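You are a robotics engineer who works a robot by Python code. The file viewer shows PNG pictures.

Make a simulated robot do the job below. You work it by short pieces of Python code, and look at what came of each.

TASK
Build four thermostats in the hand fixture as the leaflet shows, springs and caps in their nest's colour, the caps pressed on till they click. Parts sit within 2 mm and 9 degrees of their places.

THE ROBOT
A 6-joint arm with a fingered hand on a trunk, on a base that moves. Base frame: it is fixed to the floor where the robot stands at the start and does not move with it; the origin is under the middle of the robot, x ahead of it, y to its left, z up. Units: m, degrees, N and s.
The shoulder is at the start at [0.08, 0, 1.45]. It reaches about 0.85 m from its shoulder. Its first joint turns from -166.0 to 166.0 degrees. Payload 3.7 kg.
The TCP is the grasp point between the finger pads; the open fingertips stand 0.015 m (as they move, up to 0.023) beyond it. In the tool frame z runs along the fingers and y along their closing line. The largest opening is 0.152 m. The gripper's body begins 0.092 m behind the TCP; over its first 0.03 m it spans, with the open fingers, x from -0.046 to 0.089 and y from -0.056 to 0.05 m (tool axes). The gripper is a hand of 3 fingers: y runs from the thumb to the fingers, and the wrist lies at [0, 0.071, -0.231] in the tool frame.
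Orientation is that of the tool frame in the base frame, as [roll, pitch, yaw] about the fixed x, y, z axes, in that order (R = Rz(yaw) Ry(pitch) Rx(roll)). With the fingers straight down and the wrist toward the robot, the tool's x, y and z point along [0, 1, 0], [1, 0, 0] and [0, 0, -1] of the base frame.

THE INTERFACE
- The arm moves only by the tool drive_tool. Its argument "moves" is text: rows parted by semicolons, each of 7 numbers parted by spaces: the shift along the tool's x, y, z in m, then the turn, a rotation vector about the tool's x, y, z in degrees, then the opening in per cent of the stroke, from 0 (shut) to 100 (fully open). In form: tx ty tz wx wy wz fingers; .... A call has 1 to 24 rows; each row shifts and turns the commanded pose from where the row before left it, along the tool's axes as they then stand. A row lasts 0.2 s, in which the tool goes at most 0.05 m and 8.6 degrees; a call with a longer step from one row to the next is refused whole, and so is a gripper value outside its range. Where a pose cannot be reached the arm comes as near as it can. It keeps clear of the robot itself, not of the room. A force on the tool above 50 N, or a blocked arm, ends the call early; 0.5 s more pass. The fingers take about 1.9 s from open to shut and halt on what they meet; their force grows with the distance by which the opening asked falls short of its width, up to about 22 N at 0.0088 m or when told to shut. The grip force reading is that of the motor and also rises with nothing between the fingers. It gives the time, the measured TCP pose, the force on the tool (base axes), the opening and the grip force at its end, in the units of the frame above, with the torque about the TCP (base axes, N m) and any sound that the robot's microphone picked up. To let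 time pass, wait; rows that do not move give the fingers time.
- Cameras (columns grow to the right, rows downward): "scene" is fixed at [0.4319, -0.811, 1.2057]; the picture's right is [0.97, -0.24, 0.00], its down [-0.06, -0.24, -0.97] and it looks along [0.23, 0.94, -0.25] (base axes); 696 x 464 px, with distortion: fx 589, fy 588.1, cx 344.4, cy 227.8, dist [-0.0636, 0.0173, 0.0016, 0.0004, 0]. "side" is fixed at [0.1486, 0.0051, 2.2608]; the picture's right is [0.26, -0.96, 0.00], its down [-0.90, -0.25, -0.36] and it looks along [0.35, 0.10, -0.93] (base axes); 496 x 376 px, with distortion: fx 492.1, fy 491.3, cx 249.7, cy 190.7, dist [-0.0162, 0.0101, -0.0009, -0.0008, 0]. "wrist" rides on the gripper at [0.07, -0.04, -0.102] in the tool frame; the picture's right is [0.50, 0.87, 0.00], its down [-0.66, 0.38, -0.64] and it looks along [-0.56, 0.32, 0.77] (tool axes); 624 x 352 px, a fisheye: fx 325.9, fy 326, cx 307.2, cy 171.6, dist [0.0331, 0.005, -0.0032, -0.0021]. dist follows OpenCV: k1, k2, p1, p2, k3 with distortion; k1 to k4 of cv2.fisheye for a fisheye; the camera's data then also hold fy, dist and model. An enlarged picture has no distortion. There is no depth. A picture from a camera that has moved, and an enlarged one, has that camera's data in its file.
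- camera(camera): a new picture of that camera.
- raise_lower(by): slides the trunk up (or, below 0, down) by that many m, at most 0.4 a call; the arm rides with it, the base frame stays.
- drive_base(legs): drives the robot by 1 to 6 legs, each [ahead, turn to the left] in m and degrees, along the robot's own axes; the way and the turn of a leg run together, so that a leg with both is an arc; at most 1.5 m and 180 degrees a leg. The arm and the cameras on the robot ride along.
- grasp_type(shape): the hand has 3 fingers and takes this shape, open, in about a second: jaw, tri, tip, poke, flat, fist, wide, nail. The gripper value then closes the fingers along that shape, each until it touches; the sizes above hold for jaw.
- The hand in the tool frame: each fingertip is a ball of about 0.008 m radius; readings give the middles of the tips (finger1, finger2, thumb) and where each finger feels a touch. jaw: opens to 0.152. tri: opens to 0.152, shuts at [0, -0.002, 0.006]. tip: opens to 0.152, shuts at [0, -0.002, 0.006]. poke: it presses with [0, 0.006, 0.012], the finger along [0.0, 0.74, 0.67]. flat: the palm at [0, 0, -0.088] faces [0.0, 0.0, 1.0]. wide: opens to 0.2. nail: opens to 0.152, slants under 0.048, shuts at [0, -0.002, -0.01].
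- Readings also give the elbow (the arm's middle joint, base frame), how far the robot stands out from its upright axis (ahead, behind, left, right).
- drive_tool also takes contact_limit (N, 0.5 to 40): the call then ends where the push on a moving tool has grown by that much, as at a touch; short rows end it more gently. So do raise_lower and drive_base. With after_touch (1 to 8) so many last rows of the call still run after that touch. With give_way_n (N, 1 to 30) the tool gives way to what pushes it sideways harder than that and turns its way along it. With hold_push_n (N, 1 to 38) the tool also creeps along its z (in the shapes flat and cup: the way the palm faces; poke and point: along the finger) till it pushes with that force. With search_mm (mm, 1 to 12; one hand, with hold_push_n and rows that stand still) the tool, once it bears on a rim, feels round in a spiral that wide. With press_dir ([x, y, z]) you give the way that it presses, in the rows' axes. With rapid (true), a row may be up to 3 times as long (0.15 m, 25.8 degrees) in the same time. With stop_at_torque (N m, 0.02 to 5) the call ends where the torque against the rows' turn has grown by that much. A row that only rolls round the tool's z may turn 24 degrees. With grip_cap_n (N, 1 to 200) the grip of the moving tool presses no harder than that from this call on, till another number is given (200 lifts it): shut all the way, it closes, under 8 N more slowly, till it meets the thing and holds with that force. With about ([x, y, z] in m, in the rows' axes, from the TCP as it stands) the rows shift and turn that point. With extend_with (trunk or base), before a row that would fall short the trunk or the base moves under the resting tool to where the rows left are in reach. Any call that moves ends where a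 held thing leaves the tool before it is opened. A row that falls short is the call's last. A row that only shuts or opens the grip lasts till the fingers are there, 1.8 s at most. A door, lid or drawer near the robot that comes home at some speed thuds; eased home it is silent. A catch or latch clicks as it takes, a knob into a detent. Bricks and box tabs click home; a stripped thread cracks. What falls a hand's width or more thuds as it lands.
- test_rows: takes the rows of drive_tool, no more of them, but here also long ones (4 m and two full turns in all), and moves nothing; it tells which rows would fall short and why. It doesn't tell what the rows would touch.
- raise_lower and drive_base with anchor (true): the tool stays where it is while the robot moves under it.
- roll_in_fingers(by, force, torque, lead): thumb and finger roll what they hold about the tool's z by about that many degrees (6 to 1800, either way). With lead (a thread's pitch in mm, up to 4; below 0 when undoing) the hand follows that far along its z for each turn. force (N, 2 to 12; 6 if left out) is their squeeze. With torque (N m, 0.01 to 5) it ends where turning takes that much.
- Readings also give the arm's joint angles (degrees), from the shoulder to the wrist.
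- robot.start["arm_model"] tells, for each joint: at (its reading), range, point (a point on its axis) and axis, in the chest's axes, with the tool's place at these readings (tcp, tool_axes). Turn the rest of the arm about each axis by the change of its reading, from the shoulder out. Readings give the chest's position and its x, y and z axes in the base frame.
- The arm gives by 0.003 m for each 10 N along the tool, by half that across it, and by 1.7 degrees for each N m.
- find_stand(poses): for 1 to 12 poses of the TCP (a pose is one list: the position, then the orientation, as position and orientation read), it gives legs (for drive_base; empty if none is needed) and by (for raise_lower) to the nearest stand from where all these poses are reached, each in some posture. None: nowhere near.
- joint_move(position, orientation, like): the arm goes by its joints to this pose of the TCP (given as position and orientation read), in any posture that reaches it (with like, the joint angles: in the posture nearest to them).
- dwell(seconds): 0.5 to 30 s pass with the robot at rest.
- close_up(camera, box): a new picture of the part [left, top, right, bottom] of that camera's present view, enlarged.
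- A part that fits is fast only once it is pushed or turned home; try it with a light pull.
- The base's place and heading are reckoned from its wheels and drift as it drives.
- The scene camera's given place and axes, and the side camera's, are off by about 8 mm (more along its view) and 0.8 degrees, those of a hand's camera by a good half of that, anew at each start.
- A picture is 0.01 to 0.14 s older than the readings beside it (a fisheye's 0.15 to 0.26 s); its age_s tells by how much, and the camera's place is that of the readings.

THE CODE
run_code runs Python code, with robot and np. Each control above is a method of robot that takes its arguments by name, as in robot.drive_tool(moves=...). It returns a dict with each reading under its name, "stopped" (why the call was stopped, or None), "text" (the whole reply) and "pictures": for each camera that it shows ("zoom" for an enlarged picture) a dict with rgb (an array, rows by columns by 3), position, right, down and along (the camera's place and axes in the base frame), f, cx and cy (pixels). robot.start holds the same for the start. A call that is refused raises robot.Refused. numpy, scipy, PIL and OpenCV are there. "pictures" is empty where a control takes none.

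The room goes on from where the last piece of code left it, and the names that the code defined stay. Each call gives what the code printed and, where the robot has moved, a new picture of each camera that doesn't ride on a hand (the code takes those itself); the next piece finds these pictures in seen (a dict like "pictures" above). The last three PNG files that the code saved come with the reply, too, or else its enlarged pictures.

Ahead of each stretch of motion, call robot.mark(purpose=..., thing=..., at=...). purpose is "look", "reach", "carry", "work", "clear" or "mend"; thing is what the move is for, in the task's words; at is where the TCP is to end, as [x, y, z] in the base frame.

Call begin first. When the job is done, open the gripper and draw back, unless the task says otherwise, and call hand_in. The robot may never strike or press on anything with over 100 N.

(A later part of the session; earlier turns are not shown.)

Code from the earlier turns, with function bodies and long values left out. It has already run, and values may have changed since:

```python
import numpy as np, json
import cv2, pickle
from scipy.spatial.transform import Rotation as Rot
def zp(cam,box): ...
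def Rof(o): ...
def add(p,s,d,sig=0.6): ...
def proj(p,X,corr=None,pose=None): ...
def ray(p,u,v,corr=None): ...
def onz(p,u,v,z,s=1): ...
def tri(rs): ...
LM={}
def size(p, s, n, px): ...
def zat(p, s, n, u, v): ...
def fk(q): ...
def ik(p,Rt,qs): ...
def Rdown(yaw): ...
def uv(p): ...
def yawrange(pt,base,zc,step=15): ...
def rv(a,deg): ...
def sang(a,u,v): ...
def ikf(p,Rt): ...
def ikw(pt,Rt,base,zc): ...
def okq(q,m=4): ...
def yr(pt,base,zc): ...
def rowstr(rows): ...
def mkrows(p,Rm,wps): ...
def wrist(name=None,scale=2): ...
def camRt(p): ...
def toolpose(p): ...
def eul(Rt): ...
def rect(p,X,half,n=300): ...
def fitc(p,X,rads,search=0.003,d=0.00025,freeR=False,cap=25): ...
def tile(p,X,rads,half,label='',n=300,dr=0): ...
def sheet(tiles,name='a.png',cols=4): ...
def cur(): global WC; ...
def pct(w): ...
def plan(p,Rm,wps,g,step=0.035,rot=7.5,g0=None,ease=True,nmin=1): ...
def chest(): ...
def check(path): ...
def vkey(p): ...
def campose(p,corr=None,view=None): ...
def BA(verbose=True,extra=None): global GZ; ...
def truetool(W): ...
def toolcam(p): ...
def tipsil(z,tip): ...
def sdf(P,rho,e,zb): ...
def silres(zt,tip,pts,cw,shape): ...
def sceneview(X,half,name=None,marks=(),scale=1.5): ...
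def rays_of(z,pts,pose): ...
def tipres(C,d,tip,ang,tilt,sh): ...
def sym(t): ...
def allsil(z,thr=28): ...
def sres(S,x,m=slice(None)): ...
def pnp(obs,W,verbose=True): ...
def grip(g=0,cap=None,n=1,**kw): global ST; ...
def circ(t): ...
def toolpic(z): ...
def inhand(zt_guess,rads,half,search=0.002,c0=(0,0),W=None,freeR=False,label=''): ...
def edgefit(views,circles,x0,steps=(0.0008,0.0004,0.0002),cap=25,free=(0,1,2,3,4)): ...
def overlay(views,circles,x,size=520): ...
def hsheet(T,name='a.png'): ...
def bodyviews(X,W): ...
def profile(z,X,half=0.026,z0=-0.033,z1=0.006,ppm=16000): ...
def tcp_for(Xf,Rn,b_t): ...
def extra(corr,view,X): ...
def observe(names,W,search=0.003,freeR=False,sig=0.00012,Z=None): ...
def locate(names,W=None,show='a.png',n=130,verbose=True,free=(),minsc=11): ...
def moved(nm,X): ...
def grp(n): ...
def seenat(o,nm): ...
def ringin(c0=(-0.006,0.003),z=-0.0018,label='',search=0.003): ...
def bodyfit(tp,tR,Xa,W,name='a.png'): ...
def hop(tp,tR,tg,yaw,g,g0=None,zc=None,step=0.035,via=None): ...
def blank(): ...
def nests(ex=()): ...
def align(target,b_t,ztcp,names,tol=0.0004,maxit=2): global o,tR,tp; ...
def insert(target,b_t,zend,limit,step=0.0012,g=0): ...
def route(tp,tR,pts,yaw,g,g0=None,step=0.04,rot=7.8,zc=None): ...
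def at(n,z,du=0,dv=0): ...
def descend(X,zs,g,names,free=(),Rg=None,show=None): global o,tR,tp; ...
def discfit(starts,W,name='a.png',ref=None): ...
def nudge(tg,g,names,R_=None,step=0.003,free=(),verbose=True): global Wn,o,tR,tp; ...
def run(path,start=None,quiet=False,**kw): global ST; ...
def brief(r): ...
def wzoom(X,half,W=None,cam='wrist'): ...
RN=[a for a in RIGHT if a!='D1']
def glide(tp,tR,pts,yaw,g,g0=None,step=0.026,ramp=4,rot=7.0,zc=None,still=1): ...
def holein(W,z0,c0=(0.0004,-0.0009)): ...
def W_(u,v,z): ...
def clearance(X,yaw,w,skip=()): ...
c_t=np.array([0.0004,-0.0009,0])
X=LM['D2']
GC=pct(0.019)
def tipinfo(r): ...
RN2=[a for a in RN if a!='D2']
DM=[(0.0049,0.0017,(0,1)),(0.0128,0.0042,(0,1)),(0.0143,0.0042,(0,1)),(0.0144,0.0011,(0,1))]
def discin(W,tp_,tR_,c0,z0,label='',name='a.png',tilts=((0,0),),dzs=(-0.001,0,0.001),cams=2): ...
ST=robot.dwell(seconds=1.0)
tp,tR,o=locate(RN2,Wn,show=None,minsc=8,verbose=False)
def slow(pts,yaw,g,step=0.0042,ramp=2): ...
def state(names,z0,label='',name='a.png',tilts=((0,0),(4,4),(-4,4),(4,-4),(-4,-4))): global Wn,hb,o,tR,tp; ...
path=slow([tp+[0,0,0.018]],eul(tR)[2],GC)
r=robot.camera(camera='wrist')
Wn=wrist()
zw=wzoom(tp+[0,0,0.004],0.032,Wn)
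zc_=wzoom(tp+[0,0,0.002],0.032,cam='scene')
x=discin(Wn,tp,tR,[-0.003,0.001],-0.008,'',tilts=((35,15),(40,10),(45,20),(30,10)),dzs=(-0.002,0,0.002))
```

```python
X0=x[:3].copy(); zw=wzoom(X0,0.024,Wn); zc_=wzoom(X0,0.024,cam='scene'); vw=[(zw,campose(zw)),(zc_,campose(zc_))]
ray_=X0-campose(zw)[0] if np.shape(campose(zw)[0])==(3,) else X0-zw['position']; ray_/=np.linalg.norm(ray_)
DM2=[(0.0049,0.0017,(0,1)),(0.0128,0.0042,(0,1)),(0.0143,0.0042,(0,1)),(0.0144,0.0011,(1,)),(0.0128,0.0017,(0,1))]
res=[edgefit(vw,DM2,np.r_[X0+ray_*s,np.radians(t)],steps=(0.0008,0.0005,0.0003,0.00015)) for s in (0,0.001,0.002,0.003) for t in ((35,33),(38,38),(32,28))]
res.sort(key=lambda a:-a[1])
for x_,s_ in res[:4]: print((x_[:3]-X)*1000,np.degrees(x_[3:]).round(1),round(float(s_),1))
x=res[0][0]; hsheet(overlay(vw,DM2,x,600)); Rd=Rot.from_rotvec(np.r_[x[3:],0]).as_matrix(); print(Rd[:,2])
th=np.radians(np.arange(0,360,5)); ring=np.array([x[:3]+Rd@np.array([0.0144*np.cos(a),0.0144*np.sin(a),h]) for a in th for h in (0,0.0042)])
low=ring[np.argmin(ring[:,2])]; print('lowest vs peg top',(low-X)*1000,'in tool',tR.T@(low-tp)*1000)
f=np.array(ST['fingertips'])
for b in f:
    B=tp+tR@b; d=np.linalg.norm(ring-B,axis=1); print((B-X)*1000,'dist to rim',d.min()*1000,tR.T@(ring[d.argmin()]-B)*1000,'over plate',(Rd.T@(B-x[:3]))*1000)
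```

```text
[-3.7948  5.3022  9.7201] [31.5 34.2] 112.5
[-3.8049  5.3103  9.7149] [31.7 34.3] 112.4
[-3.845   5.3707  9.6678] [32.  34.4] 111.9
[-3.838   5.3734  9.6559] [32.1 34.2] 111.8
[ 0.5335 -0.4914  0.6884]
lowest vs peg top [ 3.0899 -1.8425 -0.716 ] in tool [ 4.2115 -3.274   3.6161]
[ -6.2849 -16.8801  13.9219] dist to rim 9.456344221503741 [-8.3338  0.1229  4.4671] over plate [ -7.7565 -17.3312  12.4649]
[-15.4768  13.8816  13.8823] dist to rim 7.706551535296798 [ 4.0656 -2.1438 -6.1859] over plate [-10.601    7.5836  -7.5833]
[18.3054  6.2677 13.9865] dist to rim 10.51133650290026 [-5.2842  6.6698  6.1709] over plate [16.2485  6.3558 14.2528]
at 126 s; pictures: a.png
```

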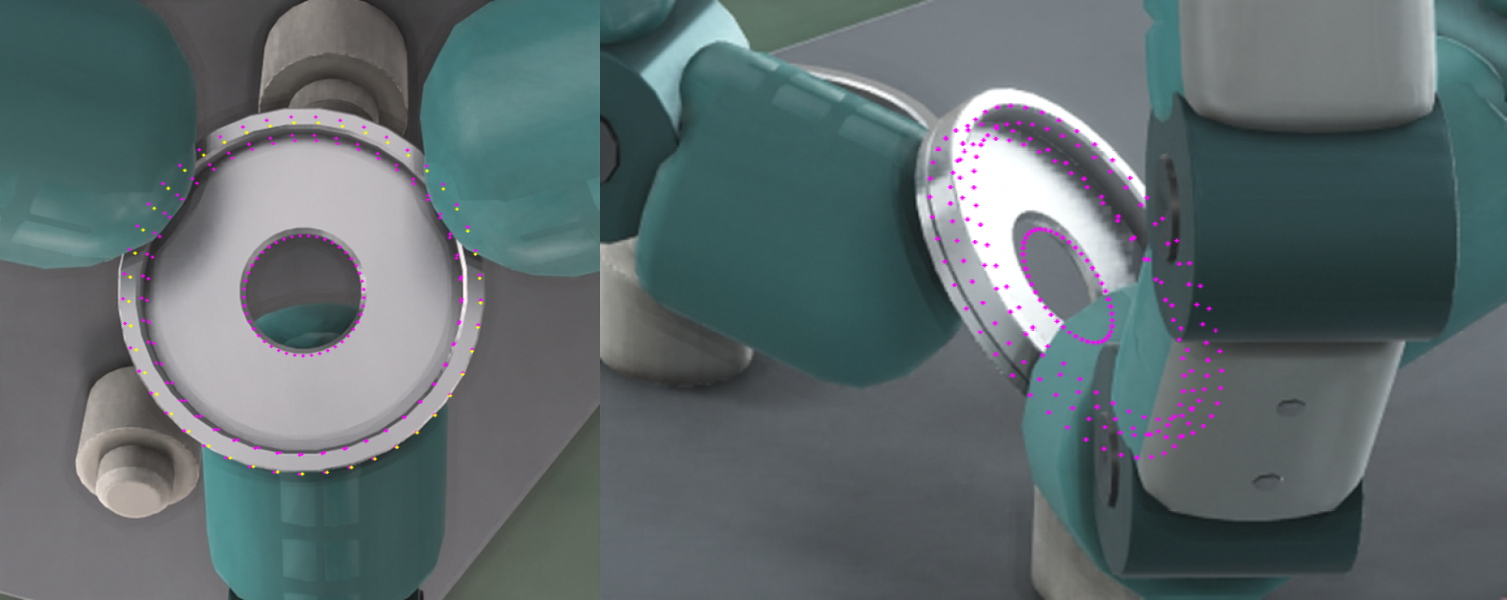

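```python
ST=robot.dwell(seconds=0.5); tipinfo(ST); print(ST['fingertips'])
Wn=wrist(); tp,tR,o=locate(RN2,Wn,show=None,minsc=8)
zw=wzoom(X0,0.024,Wn); zc_=wzoom(X0,0.024,cam='scene'); vw=[(zw,campose(zw)),(zc_,campose(zc_))]
res=[edgefit(vw,DM2,np.r_[X0+ray_*s+d,np.radians(t)],steps=(0.0008,0.0005,0.0003,0.00015)) for s in (0,0.0015) for d in (np.zeros(3),np.array([-0.001,0.0005,0.0008])) for t in ((35,33),(38,38),(32,28))]
res.sort(key=lambda a:-a[1])
for x_,s_ in res[:4]: print((x_[:3]-X)*1000,np.degrees(x_[3:]).round(1),round(float(s_),1))
x=res[0][0]; hsheet(overlay(vw,DM2,x,600))
```

```text
centre [ 0.6 -0.4] R 17.2 z [ -9.9  -9.6 -10.2] w 19.6 F 0.0 None
[[0.0151, 0.009, -0.0099], [-0.0147, 0.0075, -0.0096], [0.0, -0.0176, -0.0102]]
tool [ 0.7344 -0.1869  0.8731] [179.96  -0.08 -74.44] vs reading [-0.4  3.2  0.4] resid {'D3': (-0.0, -0.0), 'S2': (-0.0, -0.1), 'CR1': (-0.1, 0.3), 'CR2': (-0.1, 0.3), 'FRf': (-0.1, -0.2), 'N4': (0.1, -0.1), 'n4a': (0.0, -0.1), 'n4b': (0.0, -0.0), 'n4c': (0.1, 0.4)}
[-3.7721  6.8251 10.7689] [32.3 36.5] 127.7
[-3.8008  6.8652 10.7534] [32.3 36.8] 127.0
[-4.0618  6.8942 10.6373] [31.8 38.1] 122.0
[-4.0887  6.9175 10.5795] [31.3 38.2] 121.5
at 126 s; pictures: scene, side, a.png
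```

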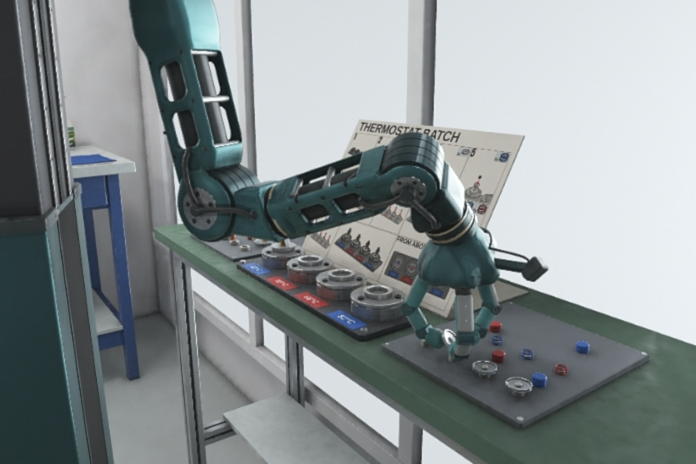

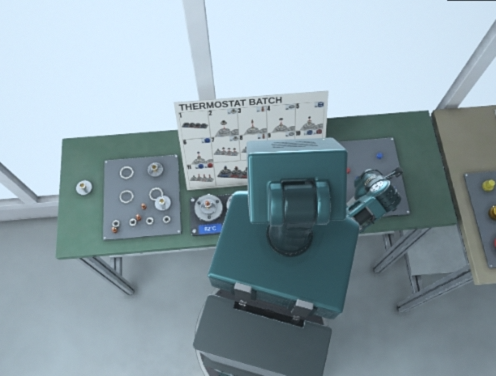

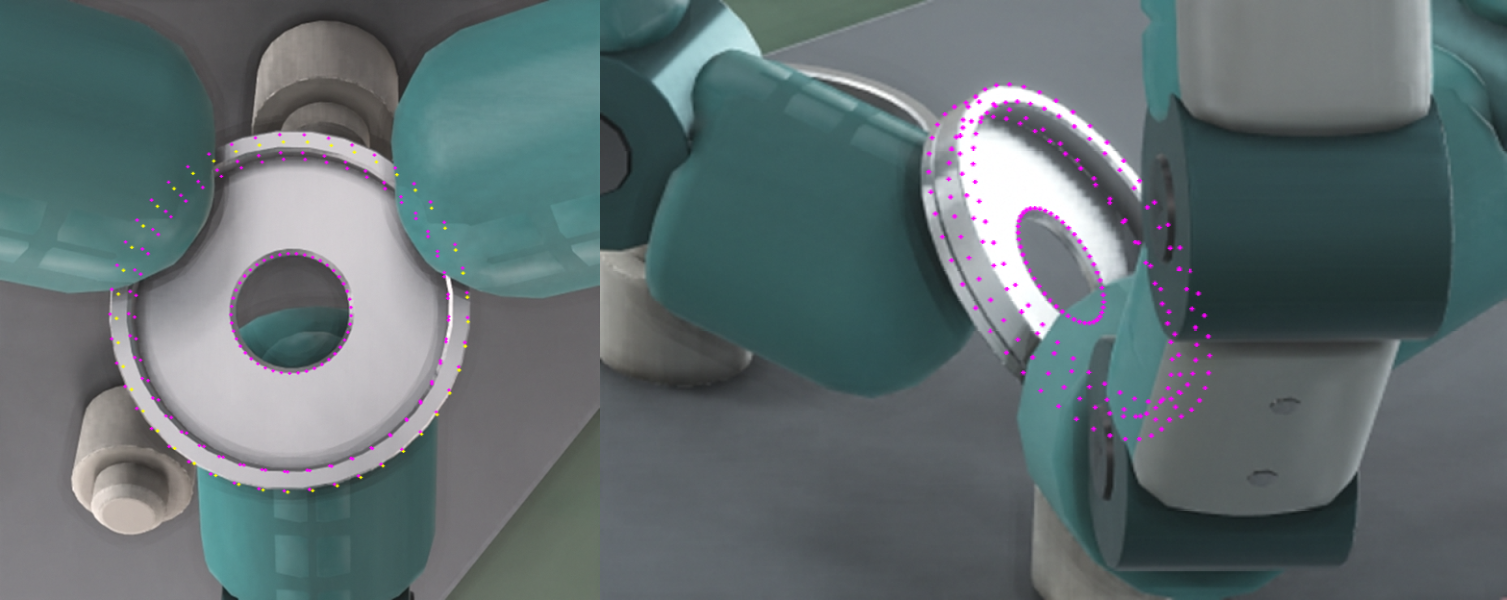

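```python
X2=X.copy(); az=np.arctan2(-x[3],x[4]); ea=np.array([np.cos(az),np.sin(az),0]); el=np.array([-np.sin(az),np.cos(az),0]); d=x[:3]-X2
print('along',d@ea*1000,'lateral',d@el*1000,'hand',(tp+tR@c_t-X2)@ea*1000,(tp+tR@c_t-X2)@el*1000)
robot.mark(purpose='mend',thing='valve disc: back over its pin',at=list(tp+0.007*ea-0.0026*el-[0,0,0.009]))
m=-(d@el)*el
r=run([(tp+m*f,tR,GC) for f in (0.3,0.65,1,1,1)],start=(tp,tR),quiet=None); tipinfo(r)
def refit(x,W):
    X0=x[:3]; zw=wzoom(X0,0.026,W); zc_=wzoom(X0,0.026,cam='scene'); vw=[(zw,campose(zw)),(zc_,campose(zc_))]
    res=[edgefit(vw,DM2,np.r_[X0+d_,x[3:]*k],steps=(0.0012,0.0008,0.0004,0.0002)) for d_ in (np.zeros(3),0.002*ea-[0,0,0.002],0.004*ea-[0,0,0.005],-0.001*el) for k in (1,0.8,0.5)]
    res.sort(key=lambda a:-a[1])
    for x_,s_ in res[:2]: print('along %.1f lateral %.1f z %.1f'%((x_[:3]-X2)@ea*1000,(x_[:3]-X2)@el*1000,(x_[2]-X2[2])*1000),np.degrees(x_[3:]).round(1),round(float(s_),1))
    hsheet(overlay(vw,DM2,res[0][0],560)); return res[0][0]
p0=tp.copy(); Wn=wrist(); tp,tR,o=locate(RN2,Wn,show=None,minsc=8,verbose=False); print('moved',(tp-p0)@ea*1000,(tp-p0)@el*1000)
x=refit(np.r_[x[:3]+(tp-p0),x[3:]],Wn)
```

```text
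along -7.34773414879414 lateral 2.611681653073869 hand -0.958625389504898 0.7558097603203517
STOPPED stopped in row 2: the held thing left the tool; the commanded pose is now the measured one
centre [-0.3  0.1] R 17.7 z [ -9.9  -9.3 -10.2] w 19.2 F 0.2 stopped in row 2: the held thing left the tool; the commanded pose is now the measured one
moved 0.015883251285483766 0.004822090648452812
along -7.4 lateral 2.7 z 10.7 [32.5 36.5] 136.7
along -7.4 lateral 2.7 z 10.7 [32.4 36.5] 136.7
at 127 s; pictures: scene, side, a.png
```

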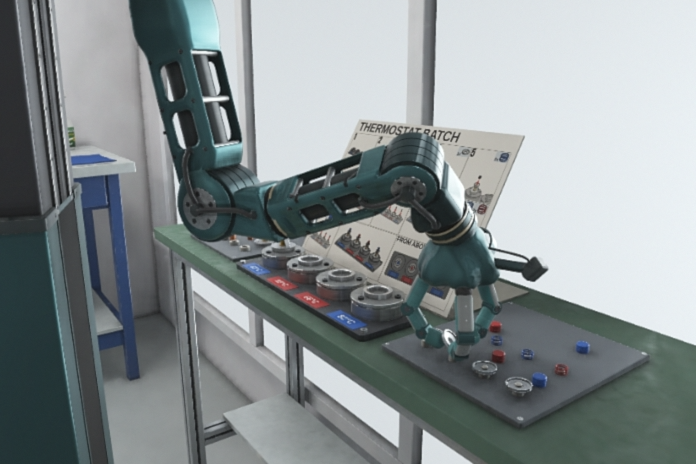

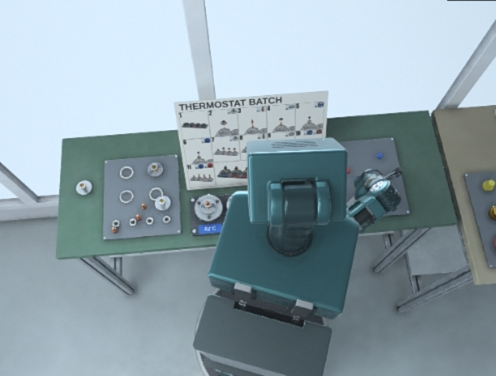

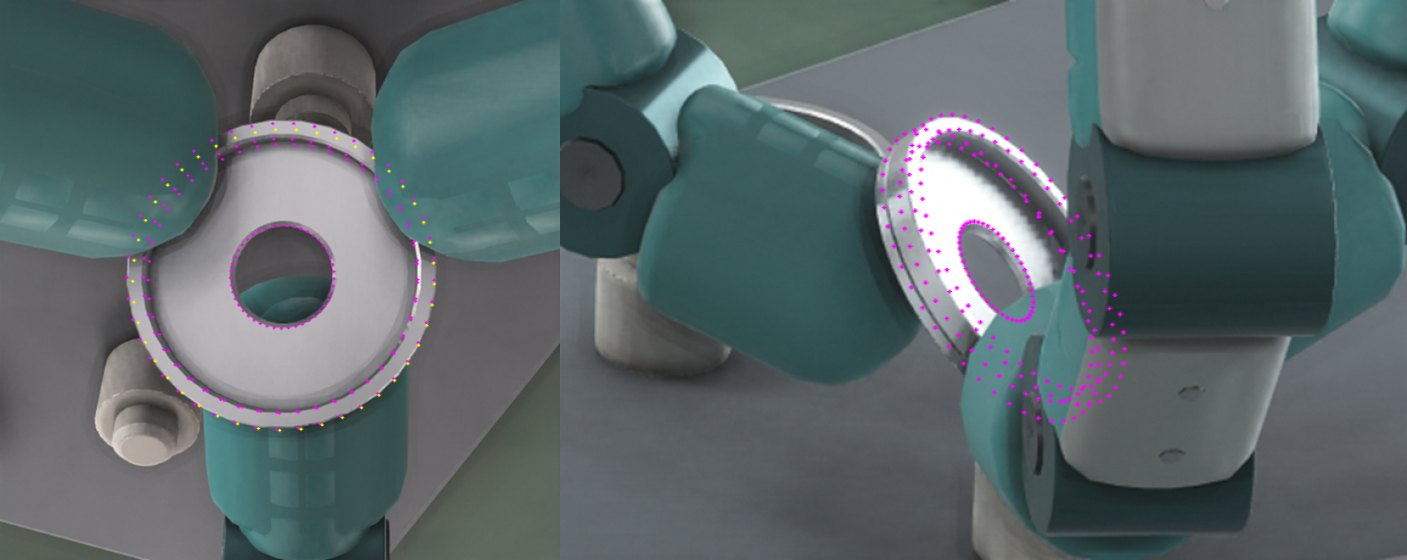

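```python
m=-((x[:3]-X2)@el)*el
r=run([(tp+m*f,tR,GC) for f in (0.3,0.65,1,1,1)],start=(tp,tR),quiet=None); tipinfo(r)
p0=tp.copy(); Wn=wrist(); tp,tR,o=locate(RN2,Wn,show=None,minsc=8,verbose=False); print('moved',(tp-p0)@ea*1000,(tp-p0)@el*1000,(tp-p0)[2]*1000)
x=refit(np.r_[x[:3]+(tp-p0),x[3:]],Wn)
```

```text
centre [-0.3  0.1] R 17.7 z [ -9.9  -9.3 -10.2] w 19.2 F 0.1 None
moved 0.16236596876661205 -2.2304847744680556 -0.3241740246651137
along -7.7 lateral 1.2 z 10.2 [30.1 38.8] 136.0
along -7.7 lateral 1.2 z 10.3 [30.1 38.7] 136.0
at 128 s; pictures: scene, side, a.png
```

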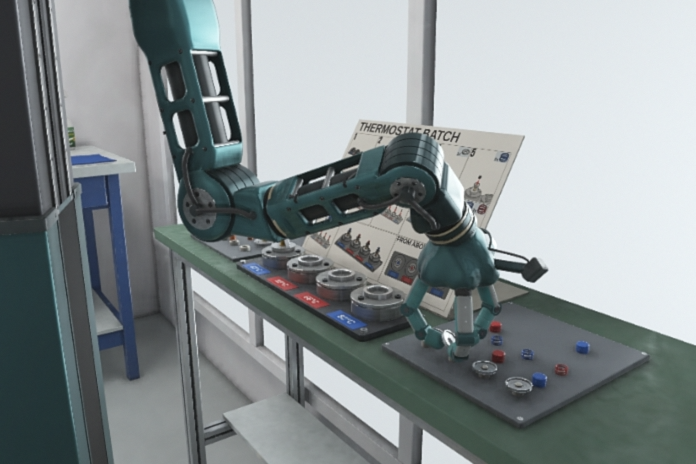

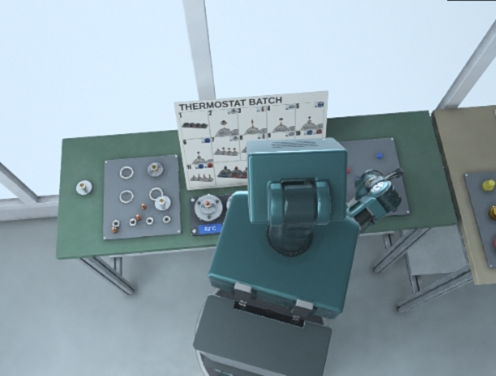

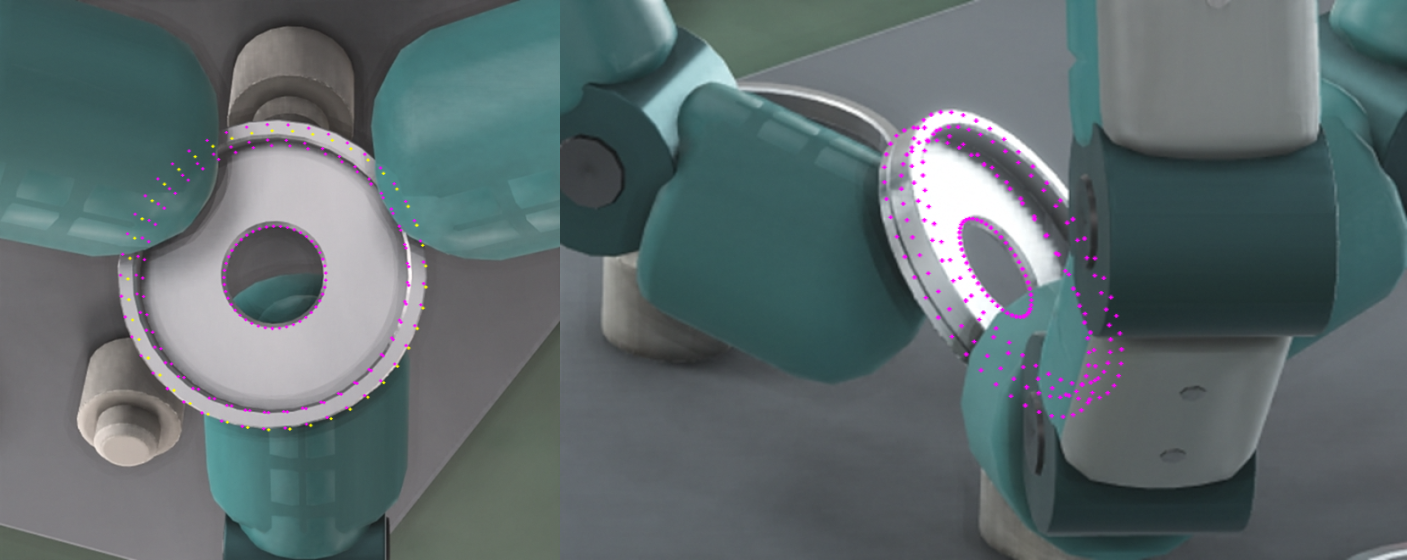

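```python
m=-0.0014*el
pts=[(0.001,0),(0.0022,-0.0006),(0.0036,-0.0021),(0.005,-0.0038),(0.0064,-0.0055),(0.0076,-0.0071),(0.0084,-0.0083),(0.0084,-0.0083),(0.0084,-0.0083)]
r=run([(tp+m*min(1,(i+1)/2)+a_*ea+[0,0,z_],tR,GC) for i,(a_,z_) in enumerate(pts)],start=(tp,tR),contact_limit=2.5,quiet=None); tipinfo(r)
p0=tp.copy(); Wn=wrist(); tp,tR,o=locate(RN2,Wn,show=None,minsc=8,verbose=False); print('moved',(tp-p0)@ea*1000,(tp-p0)@el*1000,(tp-p0)[2]*1000)
x=refit(np.r_[x[:3]+(tp-p0),x[3:]],Wn)
```

```text
centre [-0.4  0.2] R 17.8 z [ -9.9  -9.7 -10.2] | none | in 5.6 below 7.7 z -2.0 | none w 19.1 F 0.0 None
moved 8.088543080471805 -1.0299381739420812 -7.631872566086884
along 1.9 lateral -1.7 z 0.2 [33.5 32.9] 130.6
along 1.9 lateral -1.7 z 0.2 [33.7 33.2] 130.3
at 130 s; pictures: scene, side, a.png
```

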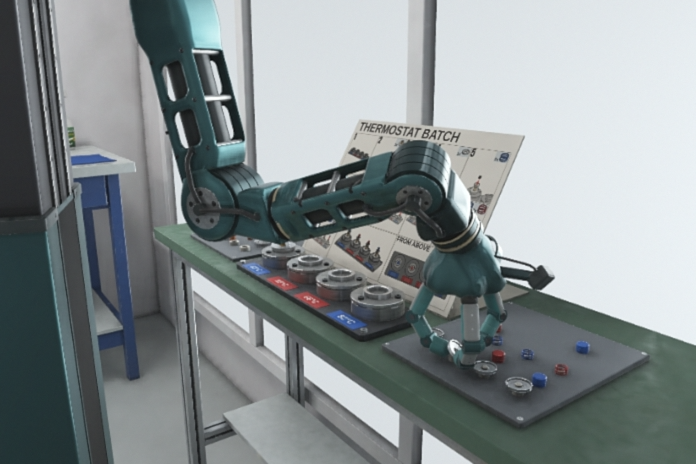

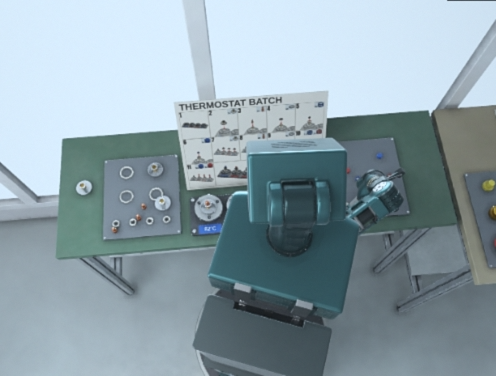

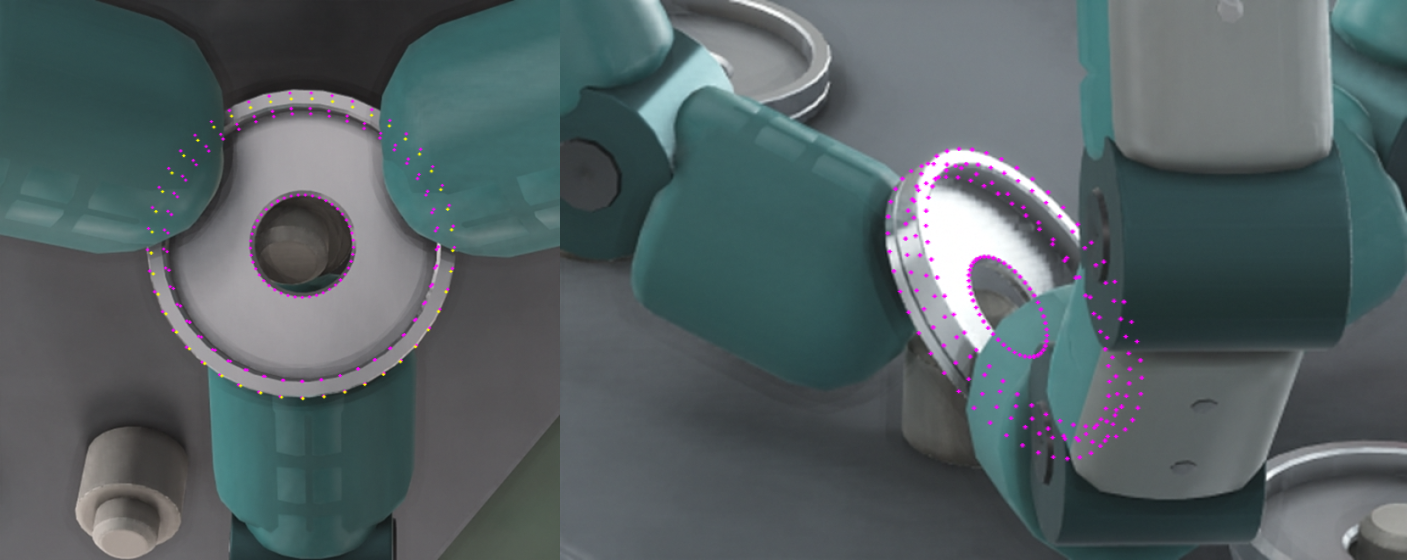

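```python
G=pct(0.036)
pts=[(-0.0008,0.0008,GC),(-0.0016,0.0015,GC),(-0.002,0.0017,pct(0.023)),(-0.0025,0.0017,pct(0.0275)),(-0.003,0.0015,pct(0.032)),(-0.004,0.0015,G),(-0.004,0.0015,G),(-0.004,0.0015,G)]
r=run([(tp+a_*ea+l_*el,tR,g_) for a_,l_,g_ in pts],start=(tp,tR),quiet=None); tipinfo(r)
p0=tp.copy(); Wn=wrist(); tp,tR,o=locate(RN2,Wn,show=None,minsc=8,verbose=False); print('moved',(tp-p0)@ea*1000,(tp-p0)@el*1000,(tp-p0)[2]*1000)
x=discfit([np.r_[X2+d_,t] for d_,t in (([0,0,-0.0045],[0,0]),([0.001,-0.001,-0.002],[12,12]),([0.002,-0.002,-0.002],[22,22]),([0.002,-0.003,-0.001],[32,32]))],Wn,ref=X2)
```

```text
centre [-0.5  0. ] R 26.3 z [-10.7  -9.6  -9.5] w 35.1 F 0.1 None
moved -3.702265521360318 0.7444887188310751 -0.5531628685043755
[ 2.3 -2.2 -2.8] [29.8 27.5] 132.8
[ 1.8 -1.8 -2.9] [33.2 31.5] 128.8
[ 2.4 -2.4 -2.6] [24.9 26.2] 126.3
at 133 s; pictures: scene, side, a.png
```

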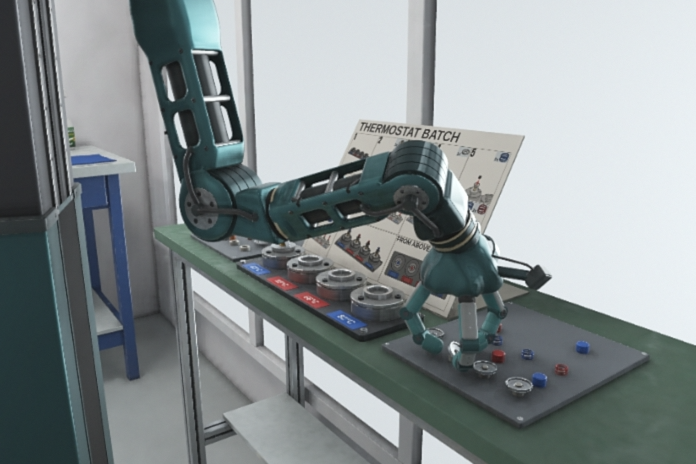

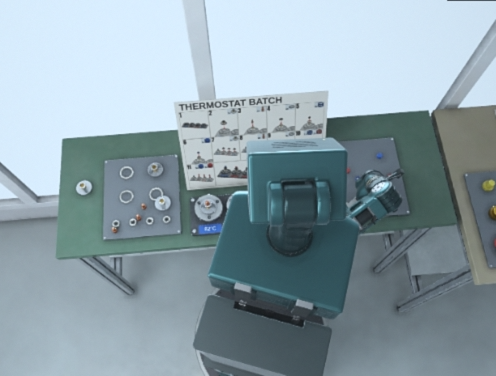

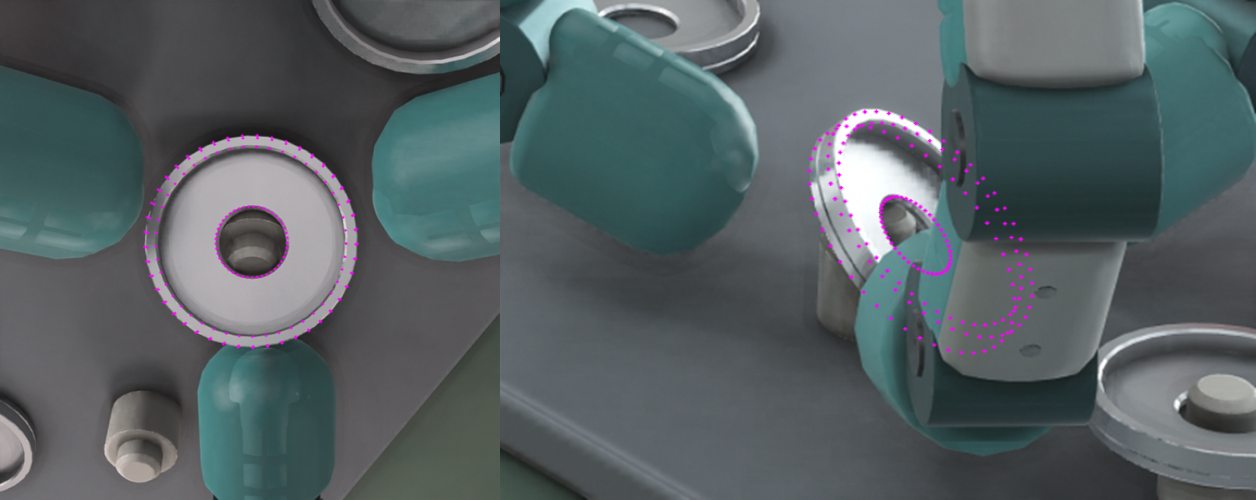

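```python
az=np.arctan2(-x[3],x[4]); ea=np.array([np.cos(az),np.sin(az),0]); el=np.array([-np.sin(az),np.cos(az),0]); print(np.degrees(az))
b2=np.array([-0.0228,0.0128,-0.0100])
def ball(): B=tp+tR@b2-X2; return np.array([B@ea,B@el,B[2]-0.008])*1000
print('f2 along/lateral/sole',ball())
tg=X2-0.0062*ea+[0,0,0.008+0.0118]-tR@b2
robot.mark(purpose='mend',thing='valve disc: level it on its peg',at=list(tg-0.0095*ea-[0,0,0.009]))
path,bad=glide(tp,tR,[np.r_[tp[:2],tg[2]],tg],eul(tR)[2],G,step=0.008,ramp=1); assert not bad
r=run(path,start=(tp,tR),quiet=None); print(r['fingertips'])
Wn=wrist(); tp,tR,o=locate(RN2,Wn,show=None,minsc=8,verbose=False); print('f2 along/lateral/sole',ball())
x=refit(x,Wn)
```

```text
-47.320233152850896
f2 along/lateral/sole [-23.1259  -2.9884  -3.6351]
[[0.0226, 0.0126, -0.0107], [-0.0233, 0.0132, -0.0096], [-0.0005, -0.0263, -0.0095]]
f2 along/lateral/sole [-6.6648 -0.452  11.9836]
along 2.7 lateral 0.1 z -3.2 [28.2 30.3] 165.3
along 2.7 lateral 0.1 z -3.2 [28.2 30.3] 165.2
at 134 s; pictures: scene, side, a.png
```

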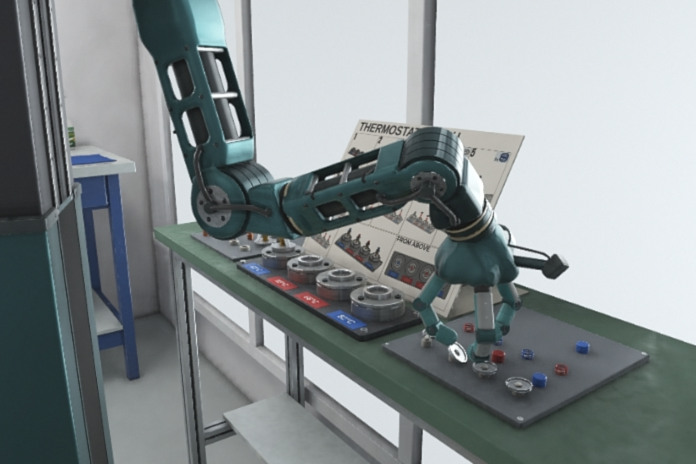

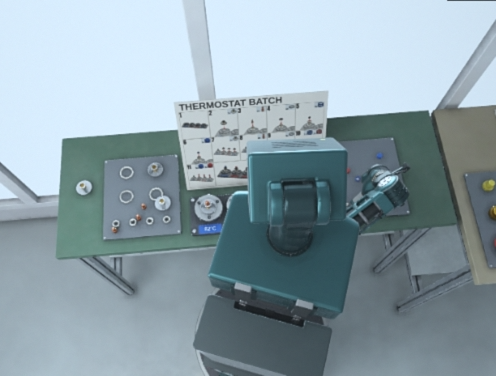

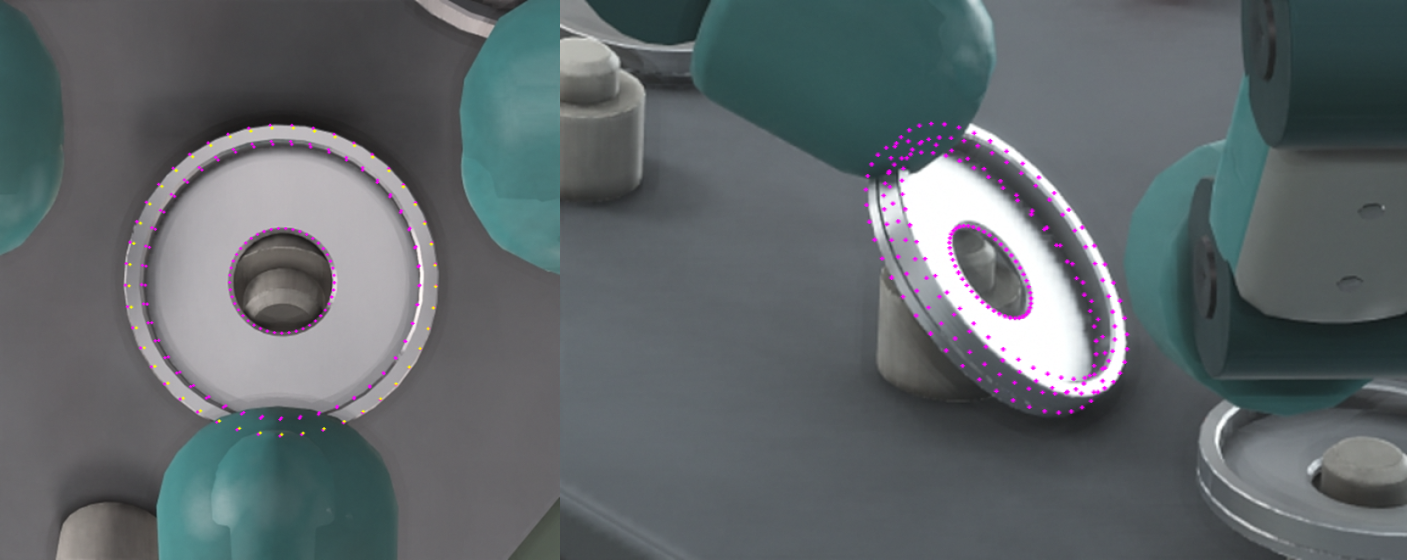

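```python
B0=ball()/1000
pts=[(-6.2,10.3),(-6.6,9.2),(-8.0,8.1),(-9.9,7.0),(-11.9,5.8),(-13.7,4.6),(-15.3,3.6),(-16.2,3.0),(-16.2,3.0),(-16.2,3.0)]
r=run([(tp+(a_/1000-B0[0])*ea-B0[1]*el+[0,0,z_/1000-B0[2]],tR,G) for a_,z_ in pts],start=(tp,tR),contact_limit=2.0,quiet=None); tipinfo(r)
Wn=wrist(); tp,tR,o=locate(RN2,Wn,show=None,minsc=8,verbose=False); print('f2 along/lateral/sole',ball())
x=discfit([np.r_[X2+d_,t] for d_,t in (([0,0,-0.0045],[0,0]),([0.001,-0.001,-0.002],[12,12]),([0.002,-0.002,0],[0,0]),([0.002,-0.002,-0.002],[22,22]),([0,0,-0.002],[-8,-8]))],Wn,ref=X2)
```

```text
centre [-0.5  0. ] R 26.3 z [-10.7  -9.6  -9.5] w 34.7 F 0.3 None
f2 along/lateral/sole [-15.7569   0.9045   2.9531]
[ 3.1 -2.4  2.4] [-17.7 -16. ] 125.9
[ 3.1 -2.4  2.4] [-17.7 -16. ] 125.9
[ 3.1 -2.4  2.4] [-17.7 -16. ] 125.7
at 136 s; pictures: scene, side, a.png
```

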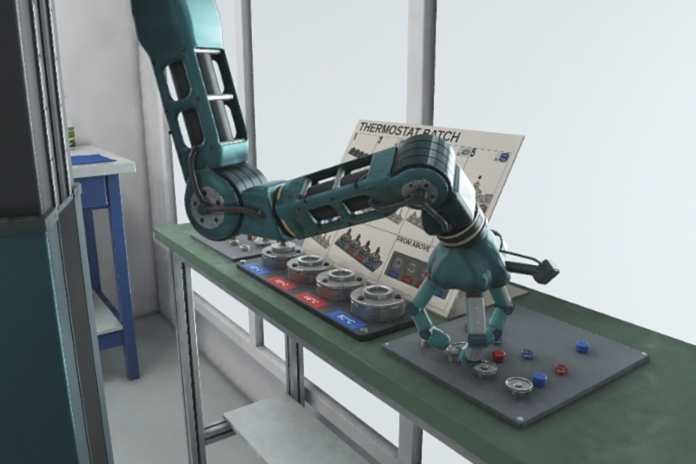

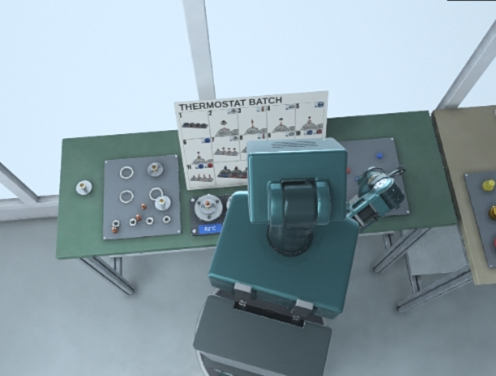

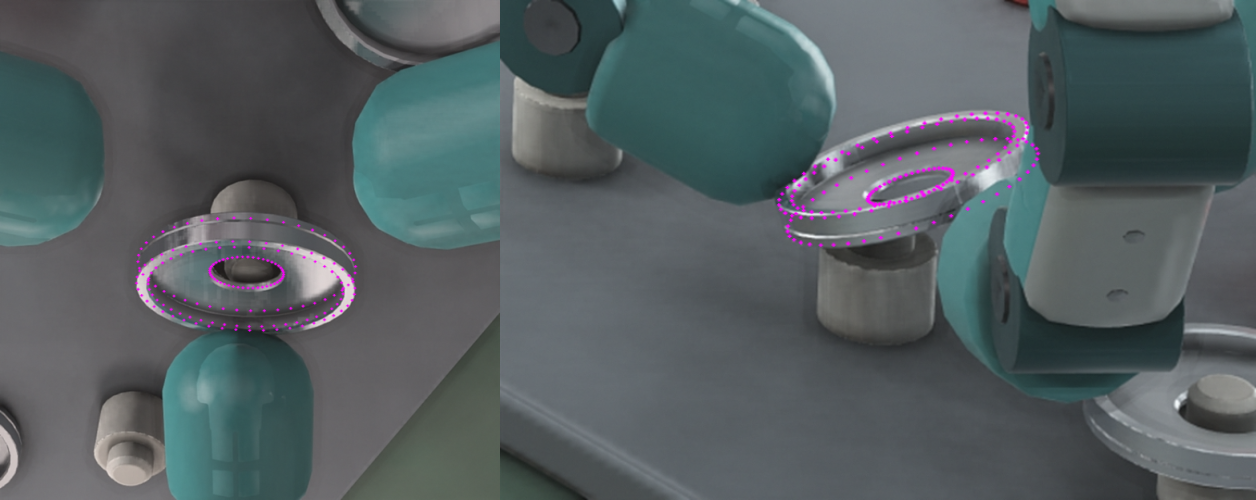

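```python
pts=[(-0.0012,0.0312),(-0.0024,0.0312),(-0.0036,0.0264),(-0.0048,0.0264),(-0.006,0.0216),(-0.0072,0.0216),(-0.0072,0.0216),(-0.0072,0.0216)]
cl=(tp+tR@c_t-X2)@el; print('hand centre along/lateral',(tp+tR@c_t-X2)@ea*1000,cl*1000)
r=run([(tp+a_*ea-cl*el*min(1,i/3),tR,pct(w_)) for i,(a_,w_) in enumerate(pts)],start=(tp,tR),grip_cap_n=1.5,quiet=None); tipinfo(r)
Wn=wrist(); tp,tR,o=locate(RN2,Wn,show=None,minsc=8,verbose=False); print('hand centre along/lateral',(tp+tR@c_t-X2)@ea*1000,(tp+tR@c_t-X2)@el*1000,(tp-X2)[2]*1000)
x=discfit([np.r_[X2+d_,t] for d_,t in (([0,0,-0.0045],[0,0]),([0.001,-0.001,-0.002],[12,12]),([0.002,-0.002,0],[0,0]),([0.002,-0.002,0.002],[-15,-15]),([0,0,-0.002],[-8,-8]))],Wn,ref=X2)
```

```text
hand centre along/lateral 11.157884650888514 2.521294579980941
centre [ 0.2 -0.7] R 19.0 z [-11.5 -11.1  -9.5] w 23.7 F 1.4 None
hand centre along/lateral 3.8963488507420365 -0.4203013482125424 0.8753634758128515
[ 3.  -2.2 -2. ] [21.3 33.6] 101.3
[ 3.  -2.3 -1.9] [22.9 32.7] 99.7
[ 3.  -2.2 -1.9] [23.7 32.5] 99.1
at 138 s; pictures: scene, side, a.png
```

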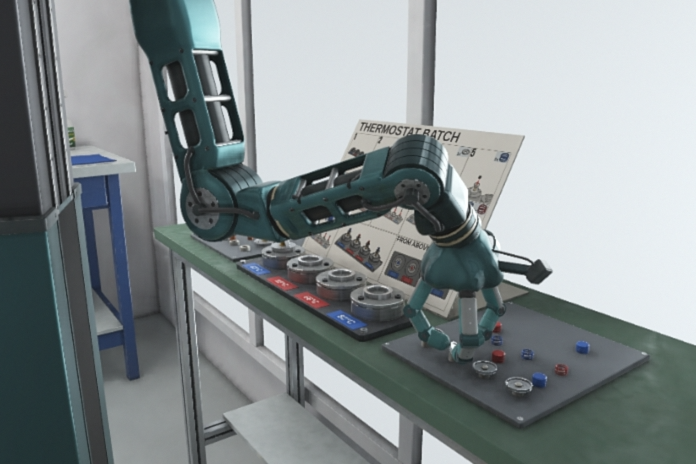

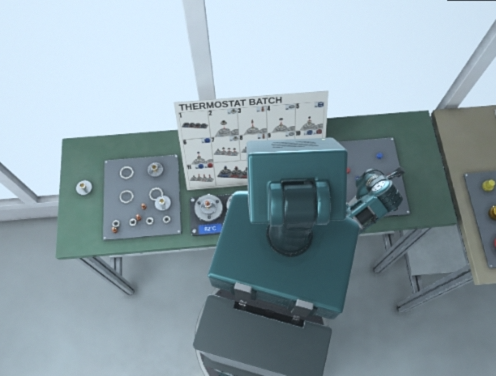

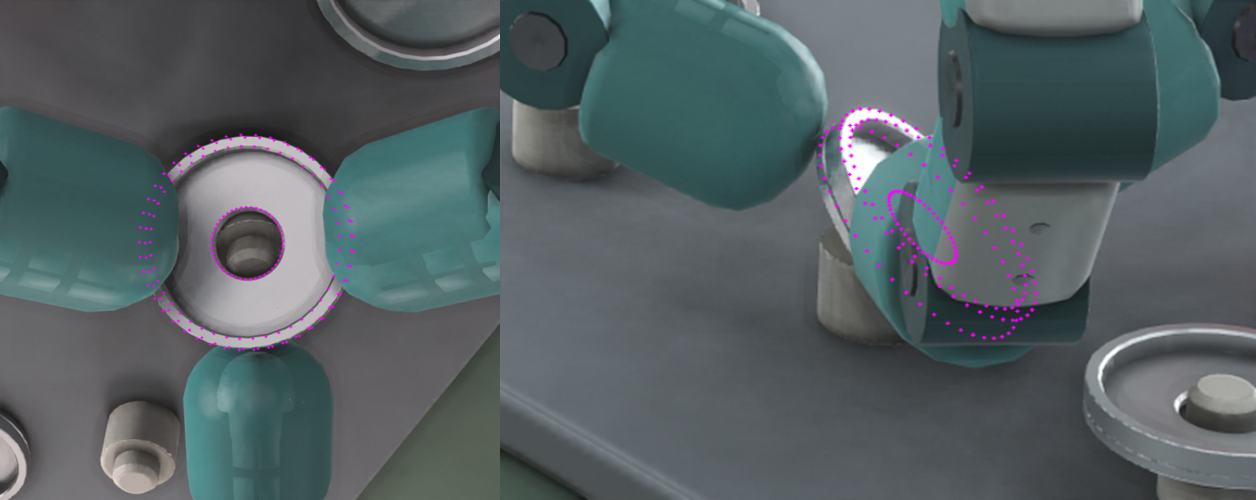

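```python
G2=pct(0.0216)   # unchanged
b2=np.array([-0.0166,0.0091,-0.0102])
tg=X2-0.0067*ea+[0,0,0.008+0.0122]-tR@b2
path,bad=glide(tp,tR,[np.r_[(tp-0.002*ea)[:2],tp[2]+0.002],np.r_[(tp-0.002*ea)[:2],tg[2]+0.0005],tg],eul(tR)[2],G2,step=0.005,ramp=1,still=2); assert not bad
r=run(path,start=(tp,tR),quiet=None); tipinfo(r); print(r['fingertips'])
Wn=wrist(); tp,tR,o=locate(RN2,Wn,show=None,minsc=8,verbose=False); print('f2 along/lateral/sole',ball())
x=refit(np.r_[X2+0.0027*ea-[0,0,0.003],np.radians([28,30])],Wn)
```

```text
centre [-0.4  0.2] R 18.8 z [ -9.6  -8.9 -10.8] w 20.3 F 0.1 None
[[0.0162, 0.009, -0.0096], [-0.0164, 0.01, -0.0089], [0.0001, -0.0186, -0.0108]]
f2 along/lateral/sole [-7.1328 -0.321  12.151 ]
along 2.4 lateral 0.6 z -3.1 [26.9 36. ] 136.9
along 2.5 lateral 0.6 z -3.1 [26.9 35.9] 136.9
at 140 s; pictures: scene, side, a.png
```

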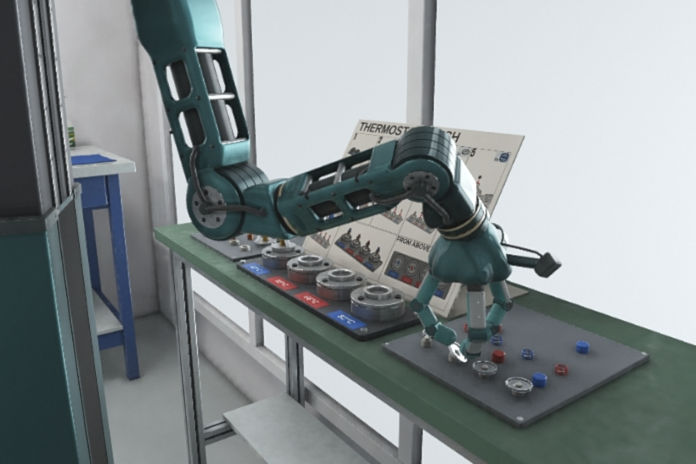

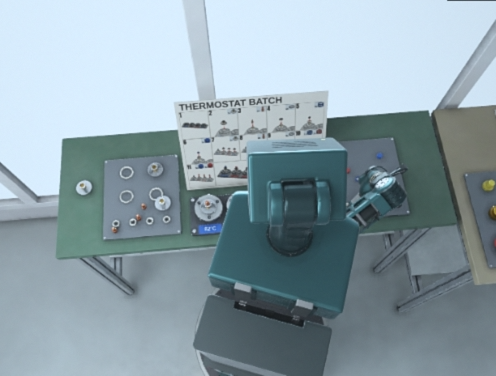

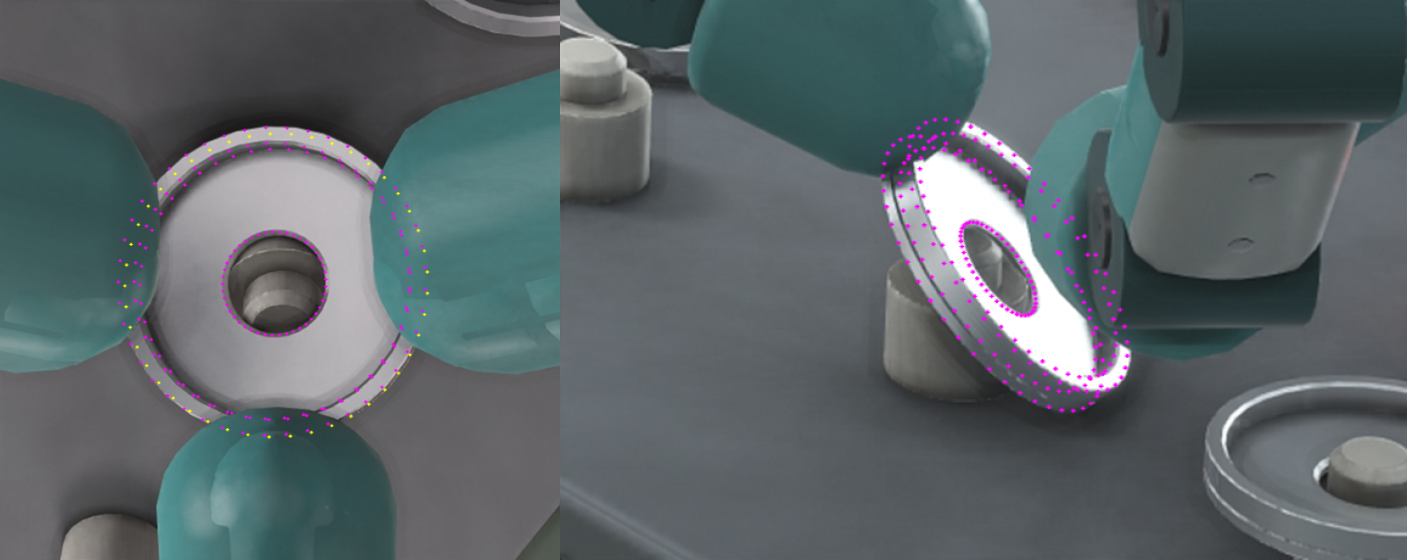

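```python
B0=ball()/1000
pts=[(-7.1,10.3),(-7.3,9.0),(-7.7,7.5),(-8.1,6.0),(-8.5,4.6),(-8.8,3.5),(-8.8,3.5),(-8.8,3.5)]
r=run([(tp+(a_/1000-B0[0])*ea+[0,0,z_/1000-B0[2]],tR,G2) for a_,z_ in pts],start=(tp,tR),contact_limit=2.0,quiet=None); tipinfo(r)
Wn=wrist(); tp,tR,o=locate(RN2,Wn,show=None,minsc=8,verbose=False); print('f2 along/lateral/sole',ball(),r['contact_force'])
x=discfit([np.r_[X2+d_,t] for d_,t in (([0,0,-0.0045],[0,0]),([0.001,-0.001,-0.002],[12,12]),([0.002,-0.002,0],[0,0]),([0.002,-0.002,0.002],[-12,-12]),([0,0,-0.002],[-8,-8]))],Wn,ref=X2)
```

```text
STOPPED stopped in row 6: the force on the tool changed by as much as was asked; the commanded pose now lies on the row's line, as far along as the tool got
centre [ 1.2 -0.3] R 19.2 z [-8.6 -9.4 -9.3] | none | in 3.0 below 7.9 z -1.5 | none w 20.7 F 0.0 stopped in row 6: the force on the tool changed by as much as was asked; the commanded pose now lies on the row's line, as far along as the tool got
f2 along/lateral/sole [-8.1877 -0.4042  5.7293] [0.2, -0.3, 0.8]
[ 1.  -2.2 -7.7] [-11.5  32.2] 76.8
[ 2.6 -2.9 -6.3] [-3.3 17.4] 70.3
[ 6.  -5.  -1.8] [  3.4 -10.6] 69.0
at 142 s; pictures: scene, side, a.png
```

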